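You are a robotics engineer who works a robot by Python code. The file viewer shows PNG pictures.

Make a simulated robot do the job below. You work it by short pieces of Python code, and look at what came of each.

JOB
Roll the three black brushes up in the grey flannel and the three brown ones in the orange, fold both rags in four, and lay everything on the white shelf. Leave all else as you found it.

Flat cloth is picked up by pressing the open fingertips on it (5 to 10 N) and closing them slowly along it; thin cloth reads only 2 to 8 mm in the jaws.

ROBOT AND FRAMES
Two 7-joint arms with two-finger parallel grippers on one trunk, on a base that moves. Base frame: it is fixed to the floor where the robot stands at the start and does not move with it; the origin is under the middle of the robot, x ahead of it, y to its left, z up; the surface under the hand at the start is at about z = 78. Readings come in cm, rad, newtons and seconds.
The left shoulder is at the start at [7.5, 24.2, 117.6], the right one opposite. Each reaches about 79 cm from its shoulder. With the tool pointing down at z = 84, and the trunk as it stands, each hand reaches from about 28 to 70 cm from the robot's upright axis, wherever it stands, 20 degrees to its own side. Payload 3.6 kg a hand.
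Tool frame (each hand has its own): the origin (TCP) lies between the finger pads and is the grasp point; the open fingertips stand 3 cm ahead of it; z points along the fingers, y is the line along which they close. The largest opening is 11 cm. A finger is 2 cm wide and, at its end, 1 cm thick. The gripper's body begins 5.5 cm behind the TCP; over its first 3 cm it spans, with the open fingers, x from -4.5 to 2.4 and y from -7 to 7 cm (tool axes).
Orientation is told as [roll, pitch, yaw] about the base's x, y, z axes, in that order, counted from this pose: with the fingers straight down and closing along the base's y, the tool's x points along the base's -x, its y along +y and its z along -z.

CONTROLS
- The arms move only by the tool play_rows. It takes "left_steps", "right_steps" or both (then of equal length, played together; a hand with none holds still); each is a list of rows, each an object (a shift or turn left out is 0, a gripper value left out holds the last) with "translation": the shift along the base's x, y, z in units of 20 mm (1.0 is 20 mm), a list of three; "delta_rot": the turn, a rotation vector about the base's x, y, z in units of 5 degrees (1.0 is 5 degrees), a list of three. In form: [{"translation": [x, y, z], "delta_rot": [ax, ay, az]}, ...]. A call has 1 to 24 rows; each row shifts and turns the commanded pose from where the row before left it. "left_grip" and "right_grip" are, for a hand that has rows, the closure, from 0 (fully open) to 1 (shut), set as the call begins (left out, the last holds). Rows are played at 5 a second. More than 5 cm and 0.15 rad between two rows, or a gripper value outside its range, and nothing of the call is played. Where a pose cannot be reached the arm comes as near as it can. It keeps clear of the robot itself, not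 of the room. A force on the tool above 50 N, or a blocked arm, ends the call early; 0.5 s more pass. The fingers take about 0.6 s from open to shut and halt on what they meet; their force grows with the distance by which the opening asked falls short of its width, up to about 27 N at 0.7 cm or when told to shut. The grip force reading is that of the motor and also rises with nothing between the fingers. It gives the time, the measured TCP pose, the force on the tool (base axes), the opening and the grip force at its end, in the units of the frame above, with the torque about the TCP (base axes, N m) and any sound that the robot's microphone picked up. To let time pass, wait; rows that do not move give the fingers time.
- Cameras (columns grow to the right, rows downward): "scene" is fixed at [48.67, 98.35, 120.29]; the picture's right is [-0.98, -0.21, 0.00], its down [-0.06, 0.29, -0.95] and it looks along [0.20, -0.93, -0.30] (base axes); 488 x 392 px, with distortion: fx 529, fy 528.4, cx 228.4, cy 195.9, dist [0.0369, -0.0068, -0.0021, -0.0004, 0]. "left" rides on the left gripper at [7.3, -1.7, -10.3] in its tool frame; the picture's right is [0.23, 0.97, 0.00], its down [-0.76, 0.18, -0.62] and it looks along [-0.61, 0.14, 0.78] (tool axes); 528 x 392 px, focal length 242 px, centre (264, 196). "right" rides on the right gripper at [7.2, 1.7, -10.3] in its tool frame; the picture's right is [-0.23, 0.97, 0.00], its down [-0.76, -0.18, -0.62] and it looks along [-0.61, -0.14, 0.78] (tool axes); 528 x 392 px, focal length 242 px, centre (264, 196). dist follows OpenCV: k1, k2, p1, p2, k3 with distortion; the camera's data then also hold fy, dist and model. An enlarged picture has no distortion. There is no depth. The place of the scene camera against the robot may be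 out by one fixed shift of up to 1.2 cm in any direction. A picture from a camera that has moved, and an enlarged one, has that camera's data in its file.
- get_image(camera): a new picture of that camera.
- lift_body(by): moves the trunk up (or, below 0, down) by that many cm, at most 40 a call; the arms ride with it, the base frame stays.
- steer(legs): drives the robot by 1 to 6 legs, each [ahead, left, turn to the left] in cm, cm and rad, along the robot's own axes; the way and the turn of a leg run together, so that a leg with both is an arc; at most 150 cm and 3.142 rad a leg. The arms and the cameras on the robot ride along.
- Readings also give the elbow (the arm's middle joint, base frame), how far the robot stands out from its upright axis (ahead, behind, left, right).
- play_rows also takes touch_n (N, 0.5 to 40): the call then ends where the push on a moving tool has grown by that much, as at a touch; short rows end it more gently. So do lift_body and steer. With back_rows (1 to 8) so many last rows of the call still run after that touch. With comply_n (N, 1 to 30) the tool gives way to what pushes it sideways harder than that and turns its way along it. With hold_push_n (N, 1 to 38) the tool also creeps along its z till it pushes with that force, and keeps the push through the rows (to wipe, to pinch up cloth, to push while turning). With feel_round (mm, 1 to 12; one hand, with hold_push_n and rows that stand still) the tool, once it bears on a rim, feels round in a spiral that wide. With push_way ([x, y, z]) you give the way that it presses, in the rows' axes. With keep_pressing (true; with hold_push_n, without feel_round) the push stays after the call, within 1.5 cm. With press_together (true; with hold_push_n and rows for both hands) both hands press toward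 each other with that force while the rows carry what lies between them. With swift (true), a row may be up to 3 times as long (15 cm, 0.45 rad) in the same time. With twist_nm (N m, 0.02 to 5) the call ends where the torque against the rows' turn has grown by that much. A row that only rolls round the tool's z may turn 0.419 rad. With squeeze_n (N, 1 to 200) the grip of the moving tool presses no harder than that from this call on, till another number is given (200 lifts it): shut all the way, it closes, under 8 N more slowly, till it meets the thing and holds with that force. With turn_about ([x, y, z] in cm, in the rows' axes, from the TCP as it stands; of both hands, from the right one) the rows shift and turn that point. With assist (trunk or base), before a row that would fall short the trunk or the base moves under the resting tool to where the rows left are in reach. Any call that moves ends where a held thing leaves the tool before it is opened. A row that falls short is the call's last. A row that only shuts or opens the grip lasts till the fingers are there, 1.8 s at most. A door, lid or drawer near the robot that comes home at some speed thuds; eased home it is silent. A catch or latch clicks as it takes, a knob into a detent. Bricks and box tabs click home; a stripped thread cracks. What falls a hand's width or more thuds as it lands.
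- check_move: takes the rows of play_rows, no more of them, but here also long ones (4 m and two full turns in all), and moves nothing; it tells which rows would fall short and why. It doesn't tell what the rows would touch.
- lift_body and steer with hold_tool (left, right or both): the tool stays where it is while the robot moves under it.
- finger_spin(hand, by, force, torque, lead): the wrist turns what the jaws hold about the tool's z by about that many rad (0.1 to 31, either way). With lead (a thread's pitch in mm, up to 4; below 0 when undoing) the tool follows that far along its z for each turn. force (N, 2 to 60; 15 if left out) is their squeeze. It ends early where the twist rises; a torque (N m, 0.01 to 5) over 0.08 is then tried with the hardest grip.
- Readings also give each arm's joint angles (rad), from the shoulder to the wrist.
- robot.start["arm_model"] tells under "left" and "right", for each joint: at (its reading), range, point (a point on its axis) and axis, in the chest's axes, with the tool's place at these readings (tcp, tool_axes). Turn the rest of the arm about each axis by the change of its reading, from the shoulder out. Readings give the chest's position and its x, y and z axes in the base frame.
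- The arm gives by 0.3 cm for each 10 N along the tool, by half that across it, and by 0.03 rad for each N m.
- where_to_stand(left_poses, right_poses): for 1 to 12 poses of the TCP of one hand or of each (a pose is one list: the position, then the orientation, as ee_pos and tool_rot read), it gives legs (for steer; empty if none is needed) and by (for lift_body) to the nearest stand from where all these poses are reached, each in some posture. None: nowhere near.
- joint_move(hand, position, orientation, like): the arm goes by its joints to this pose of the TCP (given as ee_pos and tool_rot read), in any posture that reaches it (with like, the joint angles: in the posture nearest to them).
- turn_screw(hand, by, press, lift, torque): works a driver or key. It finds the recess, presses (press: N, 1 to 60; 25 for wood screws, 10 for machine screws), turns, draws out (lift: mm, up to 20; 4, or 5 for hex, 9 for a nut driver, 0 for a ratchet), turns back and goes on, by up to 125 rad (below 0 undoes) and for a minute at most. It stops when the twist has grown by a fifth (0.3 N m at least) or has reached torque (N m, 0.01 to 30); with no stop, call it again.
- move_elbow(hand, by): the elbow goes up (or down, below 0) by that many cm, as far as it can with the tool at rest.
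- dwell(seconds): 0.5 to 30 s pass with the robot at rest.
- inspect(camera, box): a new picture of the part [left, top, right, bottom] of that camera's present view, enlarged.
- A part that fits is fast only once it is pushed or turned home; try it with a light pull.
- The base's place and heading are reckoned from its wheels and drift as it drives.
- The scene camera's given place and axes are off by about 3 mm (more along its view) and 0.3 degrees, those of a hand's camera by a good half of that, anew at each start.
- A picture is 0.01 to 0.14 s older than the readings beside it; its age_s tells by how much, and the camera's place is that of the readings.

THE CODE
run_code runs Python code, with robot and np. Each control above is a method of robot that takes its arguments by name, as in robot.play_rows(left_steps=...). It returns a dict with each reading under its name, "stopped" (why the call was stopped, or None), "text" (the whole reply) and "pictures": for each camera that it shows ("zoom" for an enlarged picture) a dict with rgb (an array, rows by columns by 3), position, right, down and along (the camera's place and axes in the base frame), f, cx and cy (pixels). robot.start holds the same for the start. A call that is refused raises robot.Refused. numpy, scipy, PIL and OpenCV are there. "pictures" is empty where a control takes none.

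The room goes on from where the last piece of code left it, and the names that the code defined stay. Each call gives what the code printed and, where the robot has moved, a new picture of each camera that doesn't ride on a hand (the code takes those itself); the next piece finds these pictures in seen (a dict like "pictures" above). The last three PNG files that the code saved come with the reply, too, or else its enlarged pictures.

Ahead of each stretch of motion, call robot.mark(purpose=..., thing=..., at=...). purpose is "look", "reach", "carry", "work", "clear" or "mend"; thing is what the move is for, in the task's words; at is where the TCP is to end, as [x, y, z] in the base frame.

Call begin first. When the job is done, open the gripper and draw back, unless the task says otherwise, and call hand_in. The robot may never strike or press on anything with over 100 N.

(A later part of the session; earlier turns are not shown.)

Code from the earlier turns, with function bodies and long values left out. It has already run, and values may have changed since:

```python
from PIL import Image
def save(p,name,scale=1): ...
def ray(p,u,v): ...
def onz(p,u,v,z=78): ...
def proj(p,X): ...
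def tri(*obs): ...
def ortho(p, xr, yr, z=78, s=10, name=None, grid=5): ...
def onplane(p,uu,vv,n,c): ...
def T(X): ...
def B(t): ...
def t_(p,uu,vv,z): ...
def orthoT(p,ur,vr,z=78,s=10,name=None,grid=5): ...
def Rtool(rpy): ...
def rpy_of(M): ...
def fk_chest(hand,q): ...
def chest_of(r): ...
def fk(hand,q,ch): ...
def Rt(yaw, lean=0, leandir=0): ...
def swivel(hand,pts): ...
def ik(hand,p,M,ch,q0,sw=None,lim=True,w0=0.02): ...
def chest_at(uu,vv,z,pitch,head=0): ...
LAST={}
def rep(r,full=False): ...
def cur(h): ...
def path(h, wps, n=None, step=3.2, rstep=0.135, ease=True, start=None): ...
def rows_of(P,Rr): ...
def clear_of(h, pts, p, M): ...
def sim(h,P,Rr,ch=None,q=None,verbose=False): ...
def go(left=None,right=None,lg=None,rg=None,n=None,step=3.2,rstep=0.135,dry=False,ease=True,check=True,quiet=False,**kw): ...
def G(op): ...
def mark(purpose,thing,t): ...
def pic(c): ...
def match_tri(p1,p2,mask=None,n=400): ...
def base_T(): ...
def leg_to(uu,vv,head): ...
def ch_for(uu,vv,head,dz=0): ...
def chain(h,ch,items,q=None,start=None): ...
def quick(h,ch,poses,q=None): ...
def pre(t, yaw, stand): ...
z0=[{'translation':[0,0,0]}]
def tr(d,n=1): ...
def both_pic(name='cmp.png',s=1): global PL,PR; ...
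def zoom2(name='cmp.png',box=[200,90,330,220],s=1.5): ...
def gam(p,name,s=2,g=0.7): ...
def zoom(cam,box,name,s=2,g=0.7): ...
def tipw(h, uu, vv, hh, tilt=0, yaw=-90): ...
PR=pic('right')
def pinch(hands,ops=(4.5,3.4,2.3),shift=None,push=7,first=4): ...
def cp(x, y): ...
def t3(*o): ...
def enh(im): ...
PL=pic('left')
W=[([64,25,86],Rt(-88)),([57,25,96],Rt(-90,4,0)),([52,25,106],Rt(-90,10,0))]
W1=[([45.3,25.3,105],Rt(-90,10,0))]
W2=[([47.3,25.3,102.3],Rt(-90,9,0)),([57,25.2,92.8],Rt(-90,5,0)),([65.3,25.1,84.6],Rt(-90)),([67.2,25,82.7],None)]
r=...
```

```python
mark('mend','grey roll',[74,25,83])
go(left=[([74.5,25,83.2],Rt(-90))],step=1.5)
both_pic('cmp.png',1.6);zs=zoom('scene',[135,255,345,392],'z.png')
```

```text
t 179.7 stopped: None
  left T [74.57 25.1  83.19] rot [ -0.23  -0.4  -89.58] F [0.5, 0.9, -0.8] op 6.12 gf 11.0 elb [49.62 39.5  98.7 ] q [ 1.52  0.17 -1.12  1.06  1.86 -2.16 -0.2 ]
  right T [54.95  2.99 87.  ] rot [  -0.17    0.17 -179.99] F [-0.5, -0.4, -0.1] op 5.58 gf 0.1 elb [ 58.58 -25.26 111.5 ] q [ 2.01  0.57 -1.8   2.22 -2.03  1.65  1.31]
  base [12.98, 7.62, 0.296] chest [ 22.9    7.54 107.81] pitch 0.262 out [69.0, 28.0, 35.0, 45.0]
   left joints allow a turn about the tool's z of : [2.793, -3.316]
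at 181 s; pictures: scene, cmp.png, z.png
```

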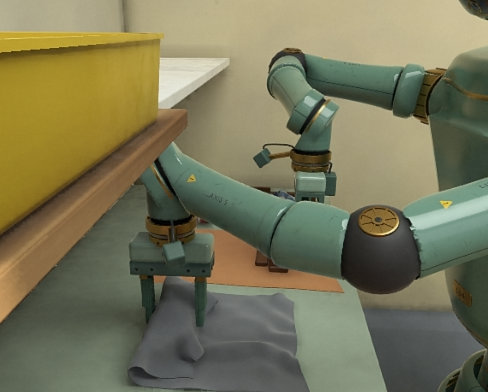

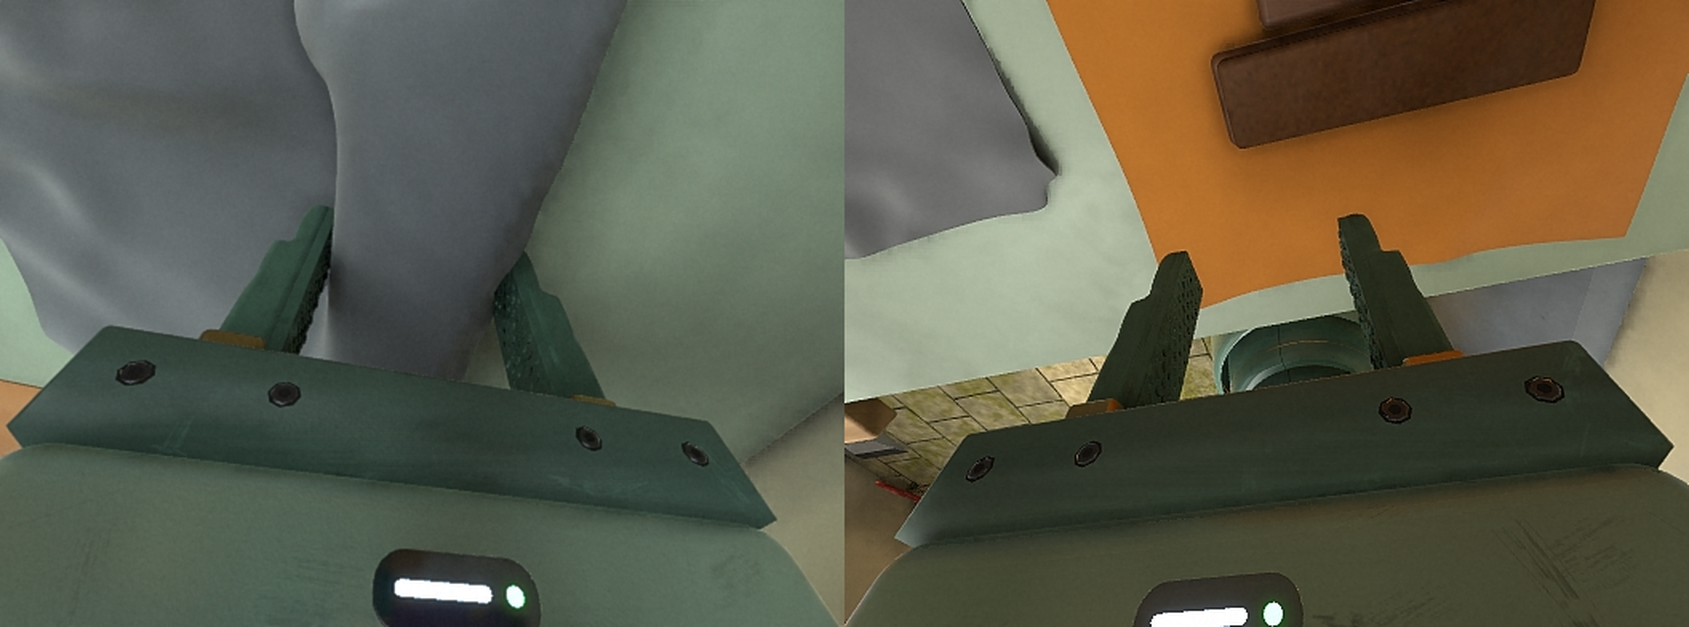

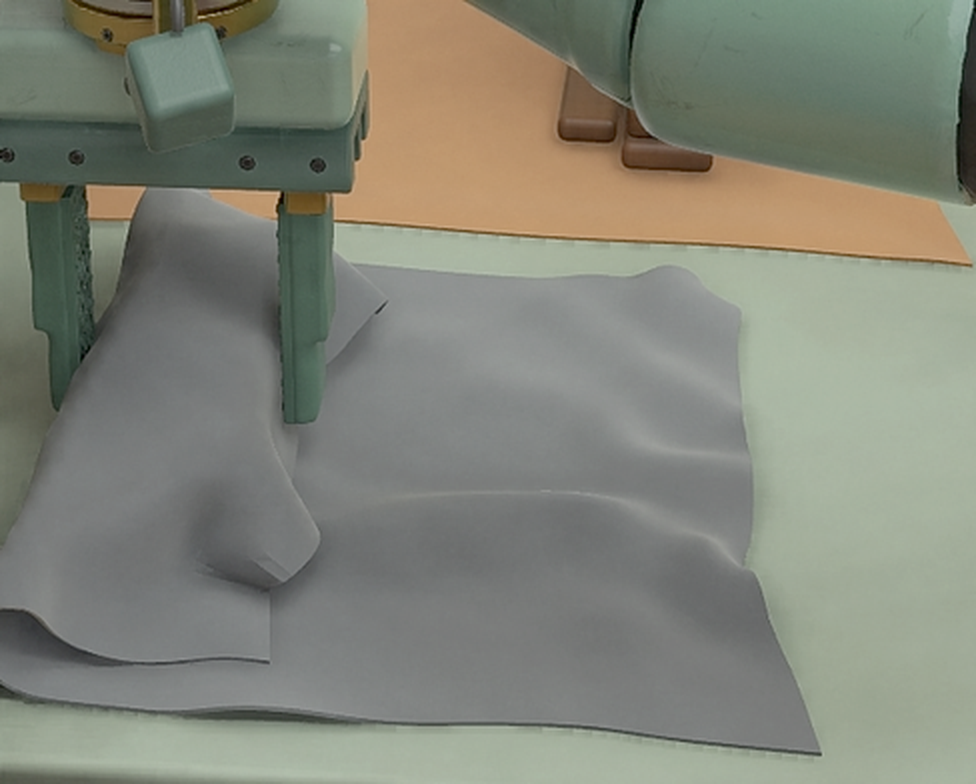

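```python
zr=zoom('right',[0,0,220,200],'z1.png',g=0.6);zz=zoom('scene',[250,280,330,360],'z.png',g=0.6)
b=orthoT(pic('scene'),(46,84),(8,42),z=77.9,s=24,grid=2);a=orthoT(PR,(46,84),(8,42),z=77.9,s=24,grid=2);Image.fromarray(np.hstack([b,a])).save('o.png')
```

```text
at 184 s; pictures: z1.png, z.png, o.png
```

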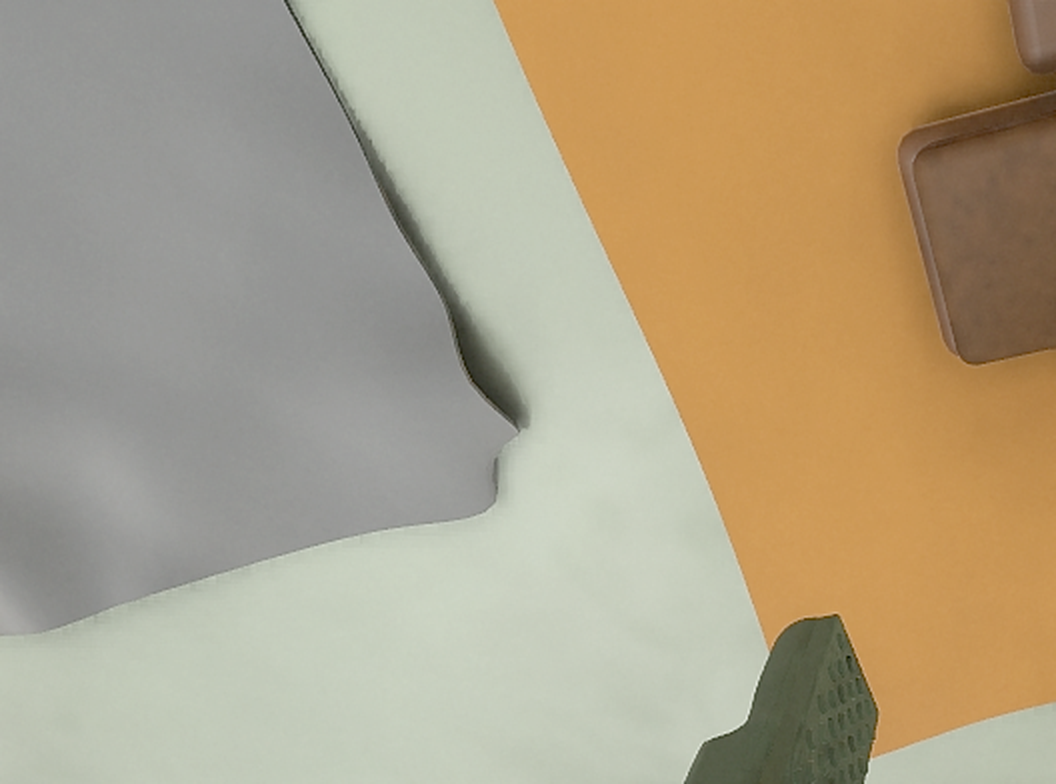

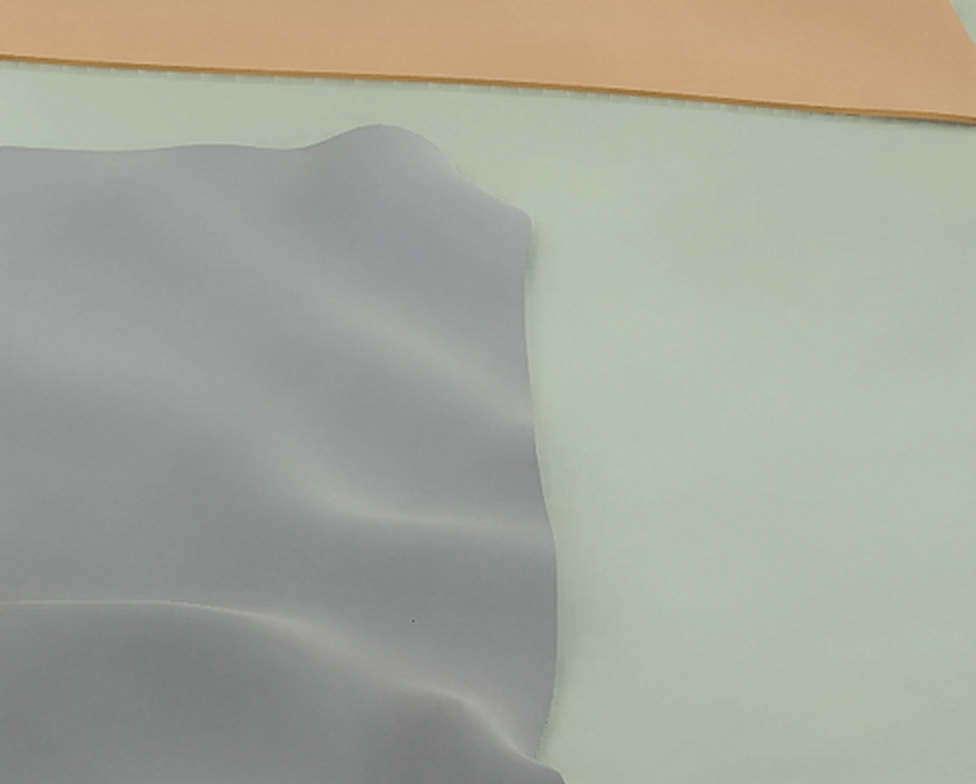

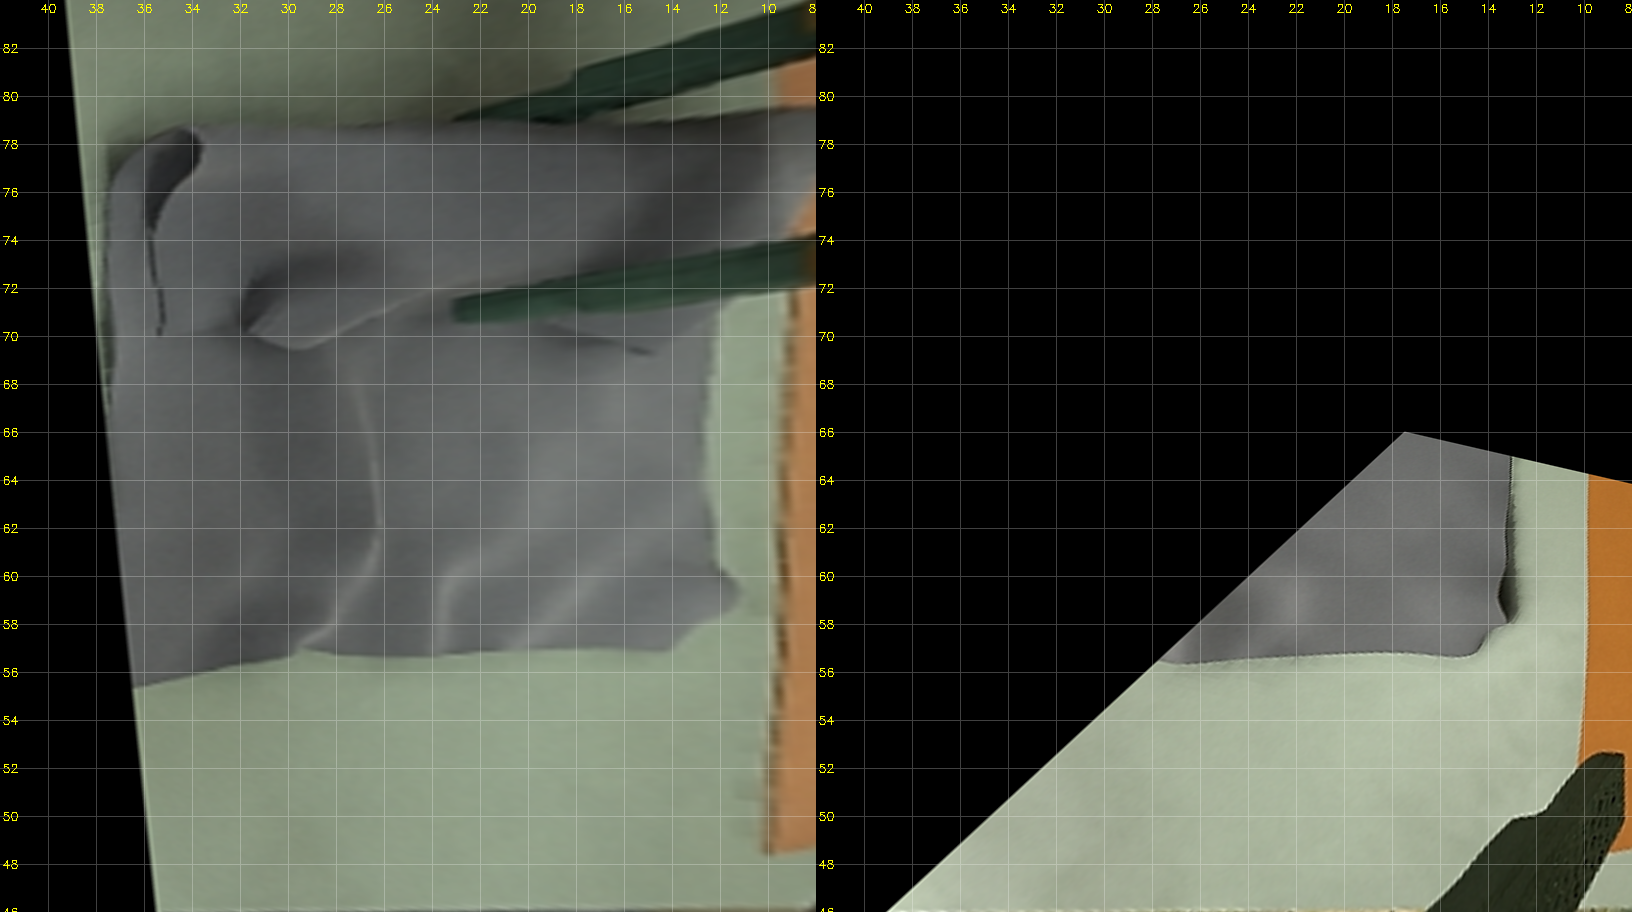

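```python
mark('carry','grey roll',[74.6,25,82])
r=go(left=[([74.8,25,81.6],Rt(-90))],n=3,touch_n=2.5,ease=False)
mark('clear','grey roll',[73,25,85.5])
r=robot.play_rows(left_steps=tr([0,0,0.2],2),left_grip=G(7.6));LAST['r']=r
mark('reach','grey flannel',[55.5,34,84])
WL=[([74.3,25,85.8],None),([66,31,86.5],Rt(-125)),([55.5,33.8,84],Rt(-180))]
WR=[([55.5,6,86.5],None),([56.4,16.3,83.3],Rt(-180))]
go(left=WL,right=WR,dry=True)
go(left=WL,right=WR)
both_pic('cmp.png',1.6)
a=orthoT(PR,(48,68),(8,28),z=77.95,s=35,grid=1);b=orthoT(PL,(48,68),(24,44),z=78.55,s=35,grid=1)
Image.fromarray((255*(np.hstack([b,a])/255.)**.7).astype(np.uint8)).save('o.png')
```

```text
t 185.3 stopped: stopped in row 3 (left hand): the force on the tool changed by as much as was asked; the commanded pose now lies on the row's line, as far along as the tool got
  left T [74.77 24.97 81.75] rot [  0.11  -0.17 -90.27] F [0.5, 0.4, 0.5] op 6.09 gf 9.8 elb [49.47 39.03 97.97] q [ 1.49  0.15 -1.12  1.04  1.81 -2.12 -0.25]
  right T [54.95  2.99 86.99] rot [  -0.17    0.11 -179.99] F [-0.6, -0.6, 0.0] op 5.58 gf 0.1 elb [ 58.58 -25.26 111.5 ] q [ 2.01  0.57 -1.8   2.22 -2.03  1.65  1.31]
  base [12.98, 7.62, 0.296] chest [ 22.9    7.54 107.81] pitch 0.262 out [70.0, 28.0, 34.0, 45.0]
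   left joints allow a turn about the tool's z of : [2.793, -3.316]
   stopped in row 3 (left hand) : the force on the tool changed by as much as was asked; the commanded pose now lies on the row's line, as far along as the tool got
rows 14
left sim: err 0.00 shelf 1.2 wall 74.9 end q [ 1.17  0.74 -0.91  2.09  2.22 -2.53 -1.19] elb [37.31 54.21 93.5 ] sw 62
right sim: err 0.00 shelf 6.9 wall 23.3 end q [ 1.89  0.13 -1.79  1.77 -2.04  1.62  1.32] elb [ 60.   -11.74 108.49] sw 101
check: every row is in reach
t 189.4 stopped: None
  left T [55.45 33.79 84.05] rot [   0.      0.29 -180.16] F [-0.2, 0.2, 0.0] op 7.62 gf 0.1 elb [37.32 54.62 94.29] q [ 1.2   0.76 -0.95  2.09  2.19 -2.46 -1.23]
  right T [56.41 16.27 83.31] rot [   0.      0.11 -179.99] F [-0.7, -0.6, 0.2] op 5.58 gf 0.0 elb [ 59.92 -11.74 108.51] q [ 1.89  0.13 -1.79  1.77 -2.04  1.62  1.32]
  base [12.98, 7.62, 0.296] chest [ 22.88   7.55 107.83] pitch 0.262 out [56.0, 28.0, 51.0, 31.0]
   left joints allow a turn about the tool's z of : [1.92, -4.538]
   right joints allow a turn about the tool's z of : [2.094, -4.363]
at 189 s; pictures: scene, cmp.png, o.png
```

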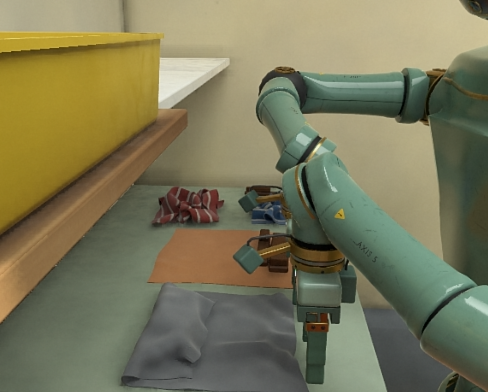

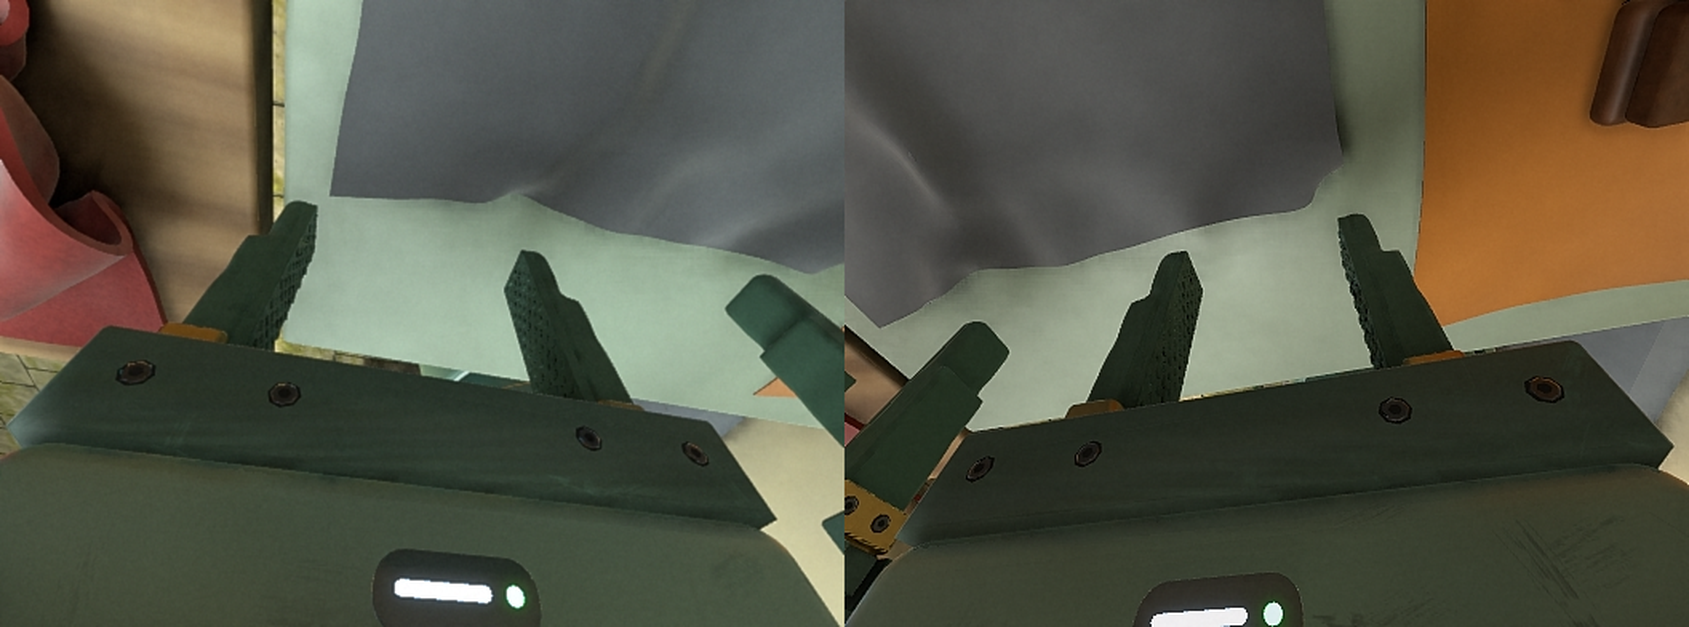

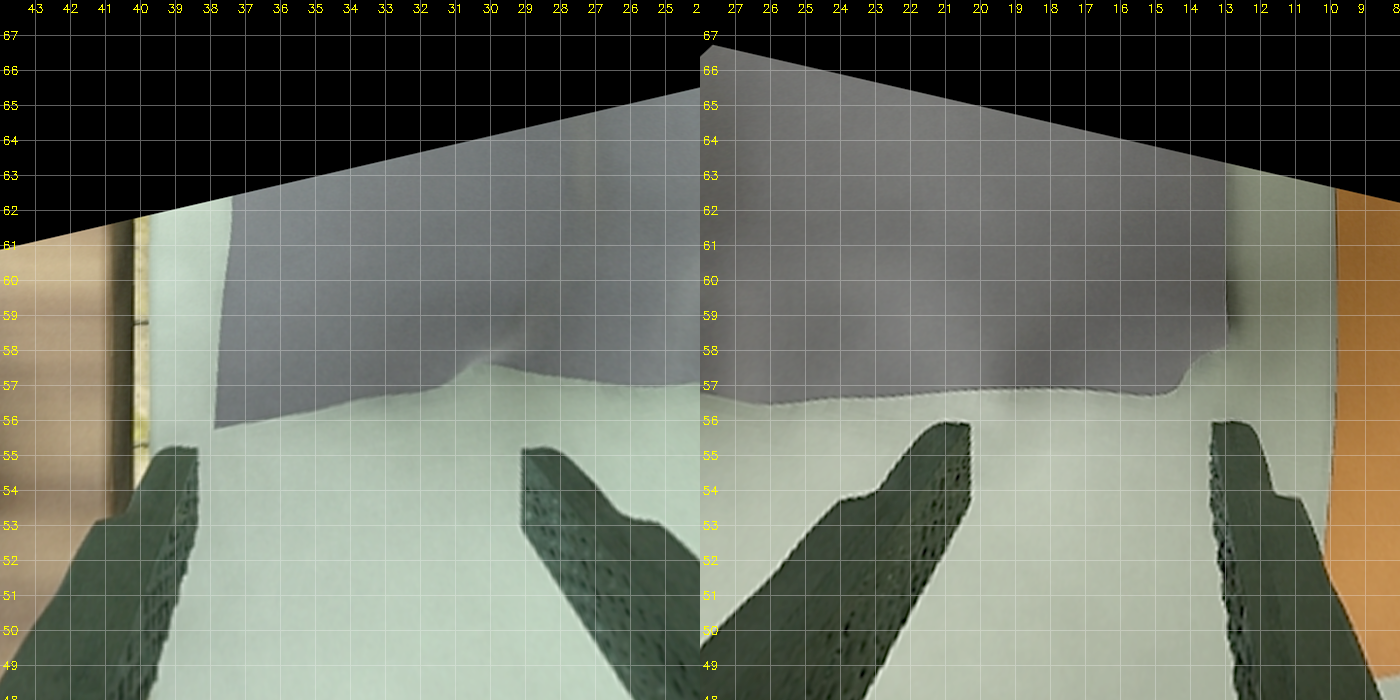

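```python
r=go(left=[([56.25,34.5,81.9],Rt(-173))],right=[([56.75,17.6,81.25],Rt(-180))],n=4,lg=G(5.2),rg=G(5.2),quiet=True)
mark('work','grey flannel',[56.75,17.6,80.9])
pinch(('left','right'),ops=(4.2,3.2,2.2))
zoom2(box=[190,80,350,230])
```

```text
pressed [('left', 81.46, [1.1, 0.4, 6.0]), ('right', 80.79, [-0.7, -1.3, 9.8])]
t 199.4 stopped: None
  left T [56.26 34.52 81.44] rot [  -0.29    0.   -172.66] F [-0.3, 0.1, 8.8] op 2.11 gf 2.3 elb [36.66 54.2  92.79] q [ 1.13  0.74 -0.93  2.04  2.08 -2.41 -1.21]
  right T [56.77 17.65 80.8 ] rot [   0.11   -0.11 -179.65] F [-0.6, 0.7, 5.9] op 2.01 gf 0.6 elb [ 59.72 -10.21 106.8 ] q [ 1.84  0.08 -1.81  1.69 -2.06  1.59  1.3 ]
  base [12.98, 7.62, 0.296] chest [ 22.8    7.53 107.84] pitch 0.261 out [57.0, 28.0, 51.0, 31.0]
   left_mean force : [-0.38, -0.15, 7.84]
   right_mean force : [-0.46, -0.03, 6.42]
   left joints allow a turn about the tool's z of : [1.92, -4.538]
   right joints allow a turn about the tool's z of : [2.094, -4.363]
at 199 s; pictures: scene, cmp.png
```

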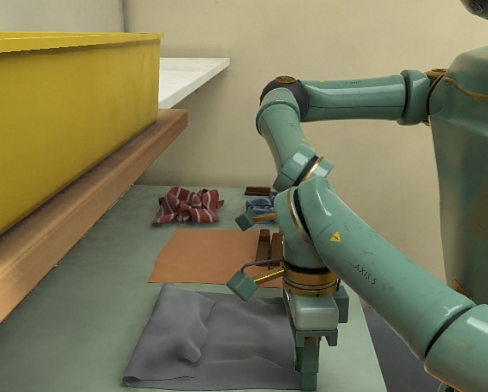

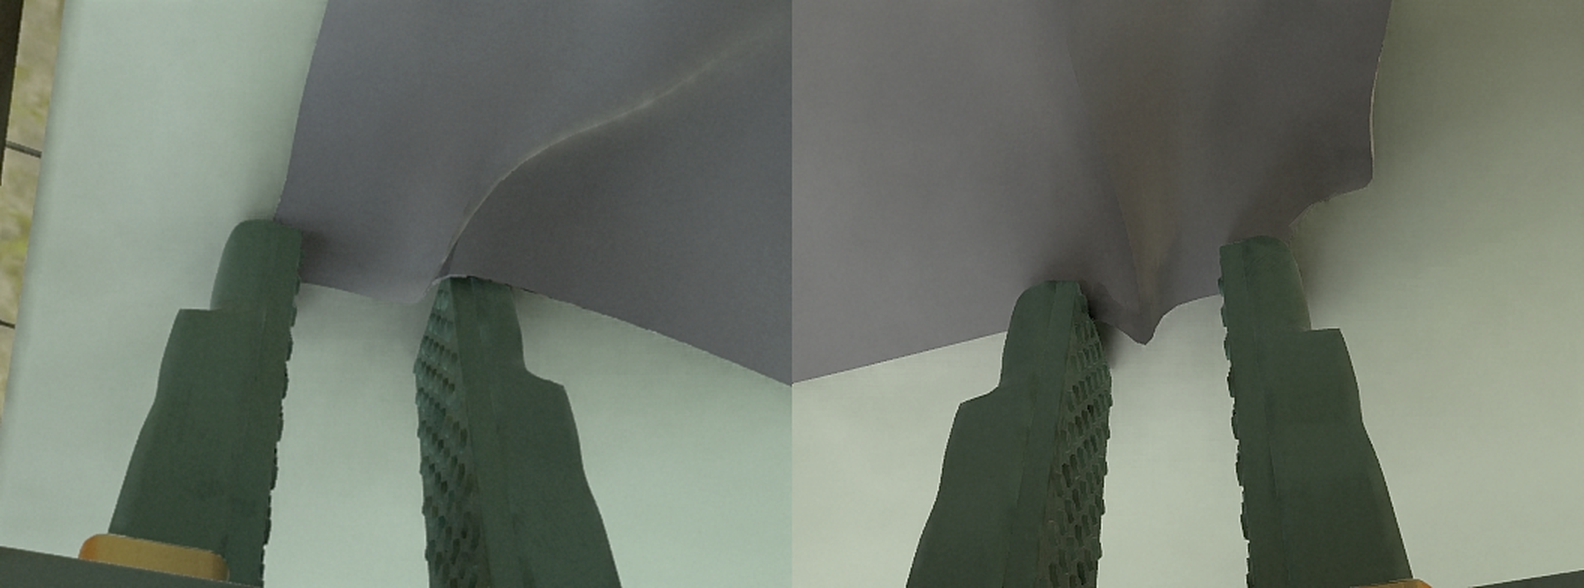

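```python
mark('mend','grey flannel',[57,33.6,81.5])
r=robot.play_rows(left_steps=tr([0,0,0.9]),right_steps=z0);LAST['r']=r
go(left=[([56.8,33.9,83.1],Rt(-174)),([57.1,33.7,81.8],None)],lg=G(4.2),n=4,quiet=True,check=False)
pinch(('left',),ops=(3.2,2.2),first=3)
zoom2(box=[190,80,350,230])
```

```text
pressed [('left', 81.46, [0.4, 0.1, 8.5])]
t 203.8 stopped: None
  left T [57.09 33.68 81.48] rot [  -0.11    0.29 -174.03] F [-0.1, 1.4, 5.9] op 2.07 gf 0.7 elb [37.49 53.62 92.7 ] q [ 1.15  0.71 -0.95  2.01  2.06 -2.41 -1.23]
  right T [56.78 17.65 80.79] rot [   0.17    0.29 -180.16] F [0.0, 0.0, 6.5] op 2.18 gf 0.2 elb [ 59.72 -10.21 106.8 ] q [ 1.84  0.08 -1.81  1.69 -2.07  1.59  1.32]
  base [12.98, 7.62, 0.296] chest [ 22.8    7.54 107.85] pitch 0.261 out [58.0, 28.0, 50.0, 30.0]
   left_mean force : [-0.29, 1.51, 6.54]
   right_mean force : [-0.17, 0.03, 6.49]
   left joints allow a turn about the tool's z of : [1.92, -4.538]
at 204 s; pictures: scene, cmp.png
```

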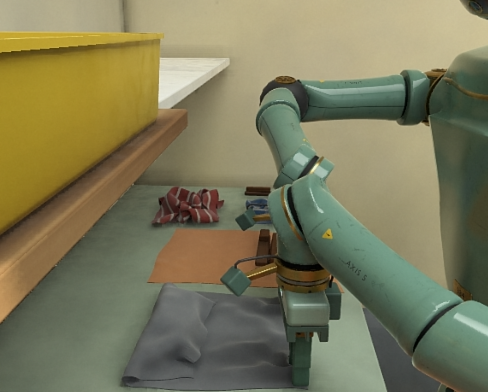

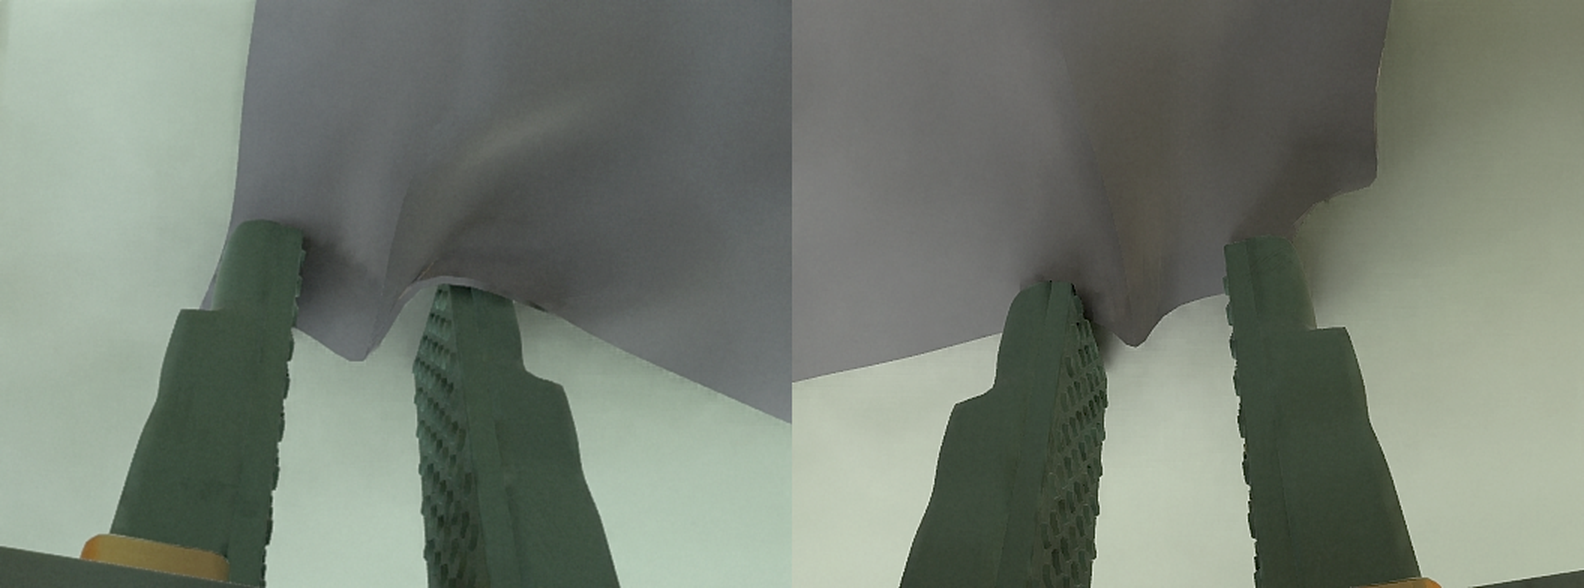

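```python
mark('work','grey flannel',[47.8,17.6,86])
pinch(('left','right'),ops=(1.3,0),first=0)
ZC={'left':81.55,'right':80.85}
arc=[(55,0.8,0),(51.5,1.8,0),(48.8,3.4,0),(47.6,5.2,0)]
WL=[tipw('left',a+0.2,33.7,b,c,-176) for a,b,c in arc];WR=[tipw('right',a,17.6,b,c,-180) for a,b,c in arc]
go(left=WL,right=WR,step=1.5)
both_pic('cmp.png',1.6);zs=zoom('scene',[175,255,385,392],'z.png')
```

```text
t 211.1 stopped: None
  left T [57.1  33.46 81.5 ] rot [   0.92   -0.11 -174.49] F [1.2, -7.7, 5.1] op 0.34 gf 7.7 elb [37.46 53.51 92.6 ] q [ 1.15  0.71 -0.94  2.    2.07 -2.4  -1.25]
  right T [56.73 17.81 80.8 ] rot [  -0.8     0.23 -179.65] F [-0.6, 7.8, 4.7] op 0.37 gf 5.8 elb [ 59.79 -10.42 106.69] q [ 1.83  0.09 -1.81  1.7  -2.07  1.58  1.32]
  base [12.98, 7.62, 0.296] chest [ 22.82   7.53 107.85] pitch 0.261 out [58.0, 28.0, 50.0, 31.0]
   left_mean force : [1.12, -7.63, 5.27]
   right_mean force : [-0.59, 7.78, 4.55]
   left joints allow a turn about the tool's z of : [1.92, -4.538]
   right joints allow a turn about the tool's z of : [2.094, -4.363]
t 213.4 stopped: None
  left T [47.7  33.61 86.48] rot [   0.11    0.11 -175.98] F [1.4, -11.5, -1.2] op 0.41 gf 9.1 elb [34.32 58.21 97.9 ] q [ 1.28  0.94 -1.03  2.4   2.29 -2.35 -1.02]
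  right T [47.72 17.78 85.87] rot [  -0.52   -0.29 -180.05] F [-1.5, 11.1, 0.7] op 0.44 gf 7.7 elb [ 59.4   -8.65 109.2 ] q [ 1.91  0.03 -1.71  1.95 -2.07  1.69  1.58]
  base [12.98, 7.62, 0.296] chest [ 22.86   7.55 107.84] pitch 0.262 out [49.0, 28.0, 55.0, 30.0]
   left joints allow a turn about the tool's z of : [2.269, -4.363]
   right joints allow a turn about the tool's z of : [1.92, -4.712]
at 213 s; pictures: scene, cmp.png, z.png
```

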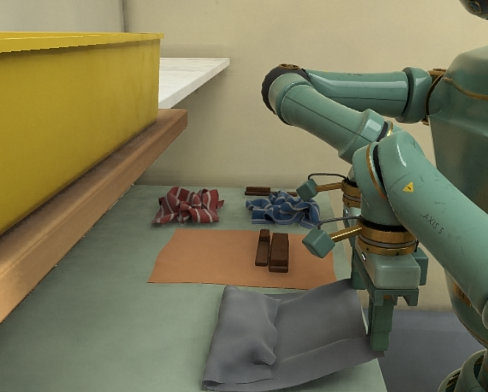

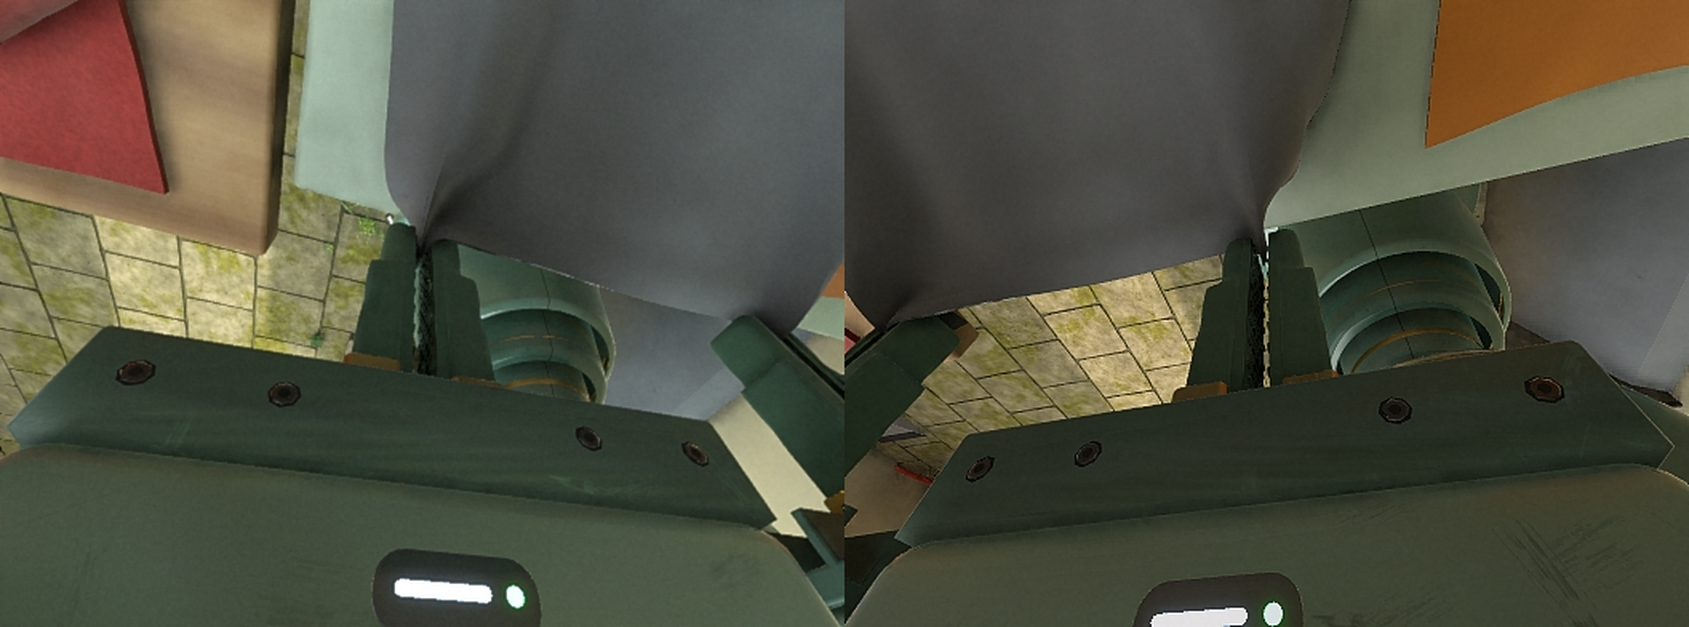

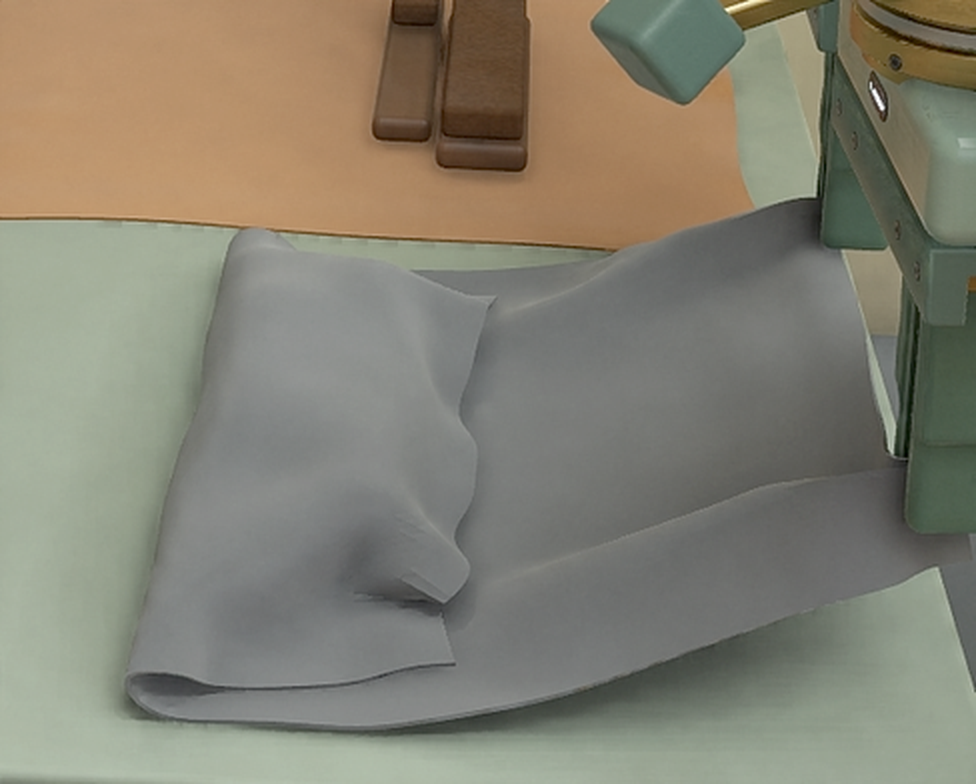

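```python
print([T(onz(zs,x/2,y/2,z)) for x,y,z in [(228,250,80.3),(195,420,80.3),(128,685,79.2),(495,297,79),(455,665,78.3)]])
arc=[(50.5,7.9,0),(55,11.6,0),(60,12.6,0),(63.8,11.8,0),(66,9.3,0),(67.6,6.7,2),(70,4.9,6)]
WL=[tipw('left',a+0.2,33.3,b,c,-177) for a,b,c in arc];WR=[tipw('right',a,18.1,b,c,-180) for a,b,c in arc]
go(left=WL,right=WR,step=1.8,dry=True)
```

```text
[array([68.09, 15.73, 80.3 ]), array([67.91, 26.75, 80.3 ]), array([68.32, 37.99, 79.2 ]), array([58.86, 15.75, 79.  ]), array([59.83, 35.08, 78.3 ])]
rows 17
left sim: err 0.00 shelf 0.9 wall 80.7 end q [ 1.45  0.35 -0.94  1.25  2.18 -2.61 -1.47] elb [47.14 45.   97.69] sw 55
right sim: err 0.00 shelf 1.7 wall 37.7 end q [ 1.89 -0.01 -1.79  1.02 -1.85  1.75  0.64] elb [ 59.04  -7.33 108.57] sw 103
check: every row is in reach
at 213 s; pictures: scene
```

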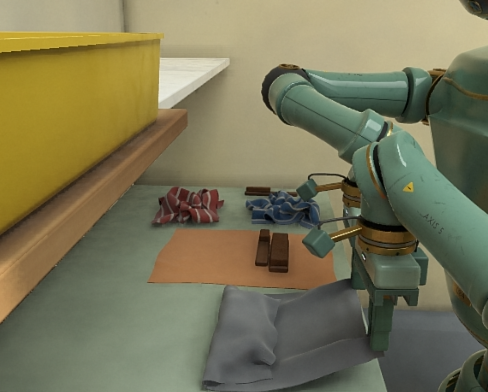

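```python
mark('work','grey flannel',[70.3,18.1,85.3])
arc=[(50.5,7.9,0),(55,11.6,0),(60,12.6,0),(63.8,11.6,0),(65.8,8.8,0),(67.3,6.0,0),(70,4.5,3)]
WL=[tipw('left',a+0.2,33.3,b,c,-177) for a,b,c in arc];WR=[tipw('right',a,18.1,b,c,-180) for a,b,c in arc]
go(left=WL,right=WR,step=1.6)
both_pic('cmp.png',1.6);zs=zoom('scene',[155,265,315,392],'z.png')
```

```text
t 217.8 stopped: None
  left T [70.41 33.3  86.07] rot [  -0.69   -3.09 -176.9 ] F [0.4, -6.1, -0.4] op 0.31 gf 6.4 elb [46.58 47.11 99.49] q [ 1.52  0.43 -1.11  1.32  2.1  -2.35 -1.59]
  right T [69.96 17.92 85.28] rot [   0.8    -2.86 -179.88] F [-0.9, 5.8, 0.2] op 0.34 gf 5.0 elb [ 59.17  -7.94 108.9 ] q [ 1.91  0.01 -1.81  1.11 -1.88  1.71  0.72]
  base [12.98, 7.62, 0.296] chest [ 22.88   7.56 107.84] pitch 0.262 out [72.0, 28.0, 43.0, 30.0]
   left joints allow a turn about the tool's z of : [1.571, -5.236]
   right joints allow a turn about the tool's z of : [2.618, -3.665]
at 218 s; pictures: scene, cmp.png, z.png
```

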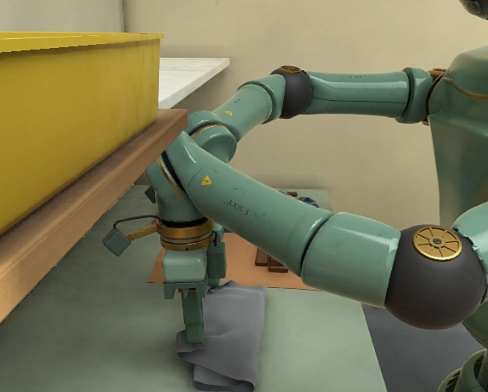

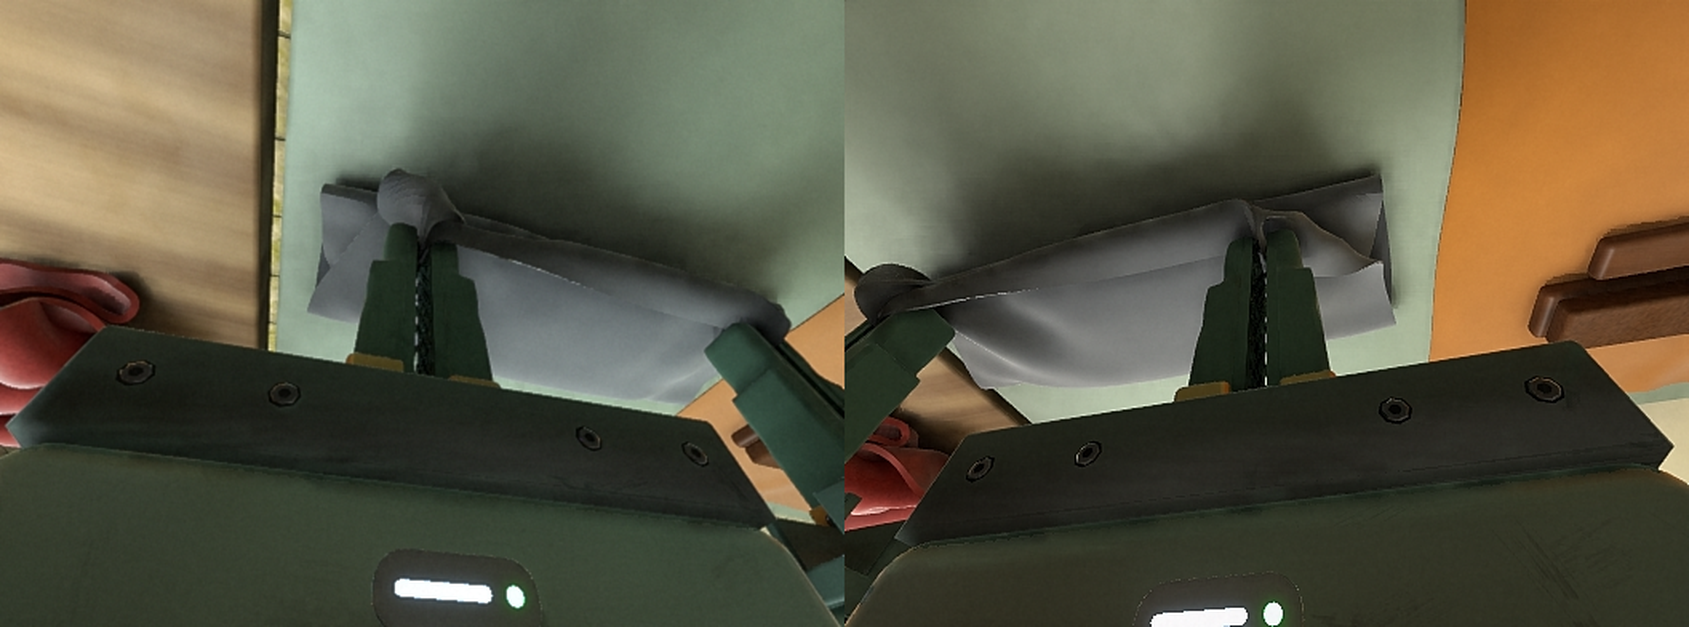

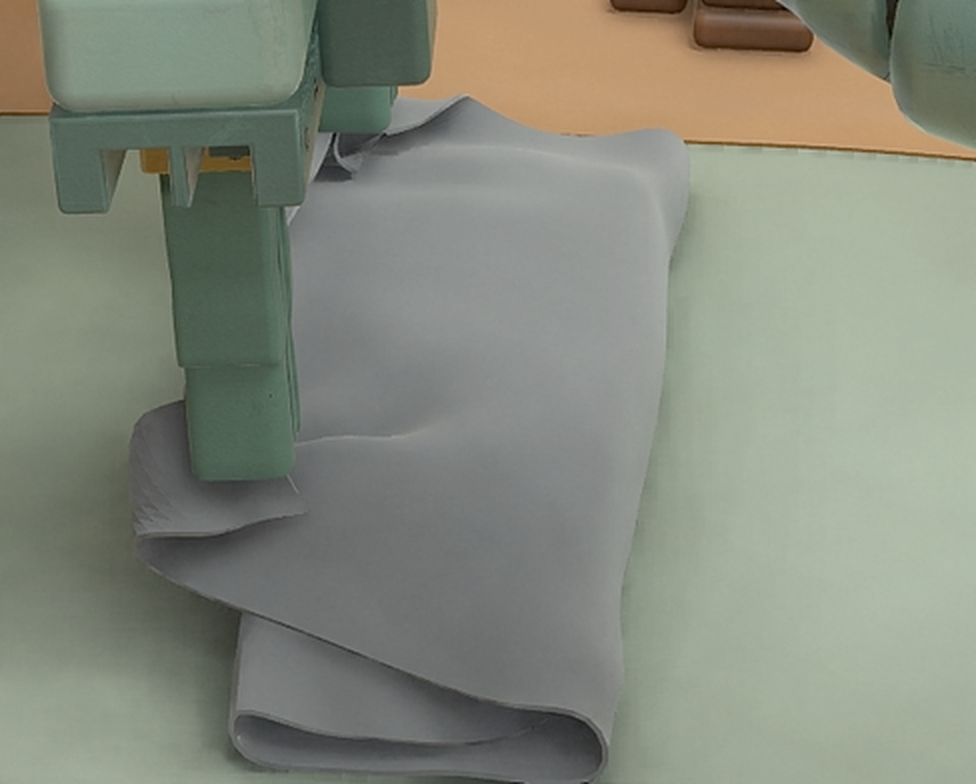

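```python
r=go(left=[tipw('left',71.8,33.1,3.3,13,-177)],right=[tipw('right',71.4,18.2,3.4,13,-180)],n=4)
if r:
    mark('clear','grey flannel',[75,17,85])
    r=robot.play_rows(left_steps=tr([0.6,0,0],2),right_steps=tr([0.6,0,0],2),left_grip=G(1.7),right_grip=G(1.7));LAST['r']=r
    go(left=[tipw('left',75.2,33.6,4.0,3,-177)],right=[tipw('right',75,17.5,4.0,3,-180)],n=4)
both_pic('cmp.png',1.6);zs=zoom('scene',[135,265,295,392],'z.png')
```

```text
t 219.3 stopped: None
  left T [72.5  33.3  84.82] rot [  -0.8   -12.83 -176.78] F [0.4, -3.1, -0.2] op 0.31 gf 6.1 elb [ 49.23  42.25 100.91] q [ 1.58  0.26 -1.15  0.93  2.2  -2.45 -1.71]
  right T [72.16 18.1  84.09] rot [   0.29  -13.12 -180.28] F [-0.8, 3.2, 0.4] op 0.31 gf 3.8 elb [ 57.77  -3.64 106.69] q [ 1.84 -0.14 -1.84  0.67 -1.76  1.87  0.35]
  base [12.98, 7.62, 0.296] chest [ 22.88   7.55 107.84] pitch 0.262 out [75.0, 28.0, 37.0, 30.0]
   left joints allow a turn about the tool's z of : [1.396, -5.236]
   right joints allow a turn about the tool's z of : [2.618, -3.316]
t 221.5 stopped: None
  left T [75.34 33.59 85.59] rot [  -0.29   -2.81 -176.78] F [0.2, 0.0, 0.0] op 1.7 gf 0.1 elb [ 49.06  42.59 100.41] q [ 1.56  0.27 -1.06  0.97  1.94 -2.27 -1.84]
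  right T [75.1  17.49 84.86] rot [  -0.11   -3.21 -180.05] F [-0.5, -0.4, 0.1] op 1.7 gf 0.1 elb [ 58.4   -5.12 107.8 ] q [ 1.87 -0.09 -1.84  0.77 -1.83  1.73  0.47]
  base [12.98, 7.62, 0.296] chest [ 22.88   7.57 107.84] pitch 0.262 out [76.0, 28.0, 38.0, 30.0]
   left joints allow a turn about the tool's z of : [1.222, -5.411]
   right joints allow a turn about the tool's z of : [2.618, -3.491]
at 221 s; pictures: scene, cmp.png, z.png
```

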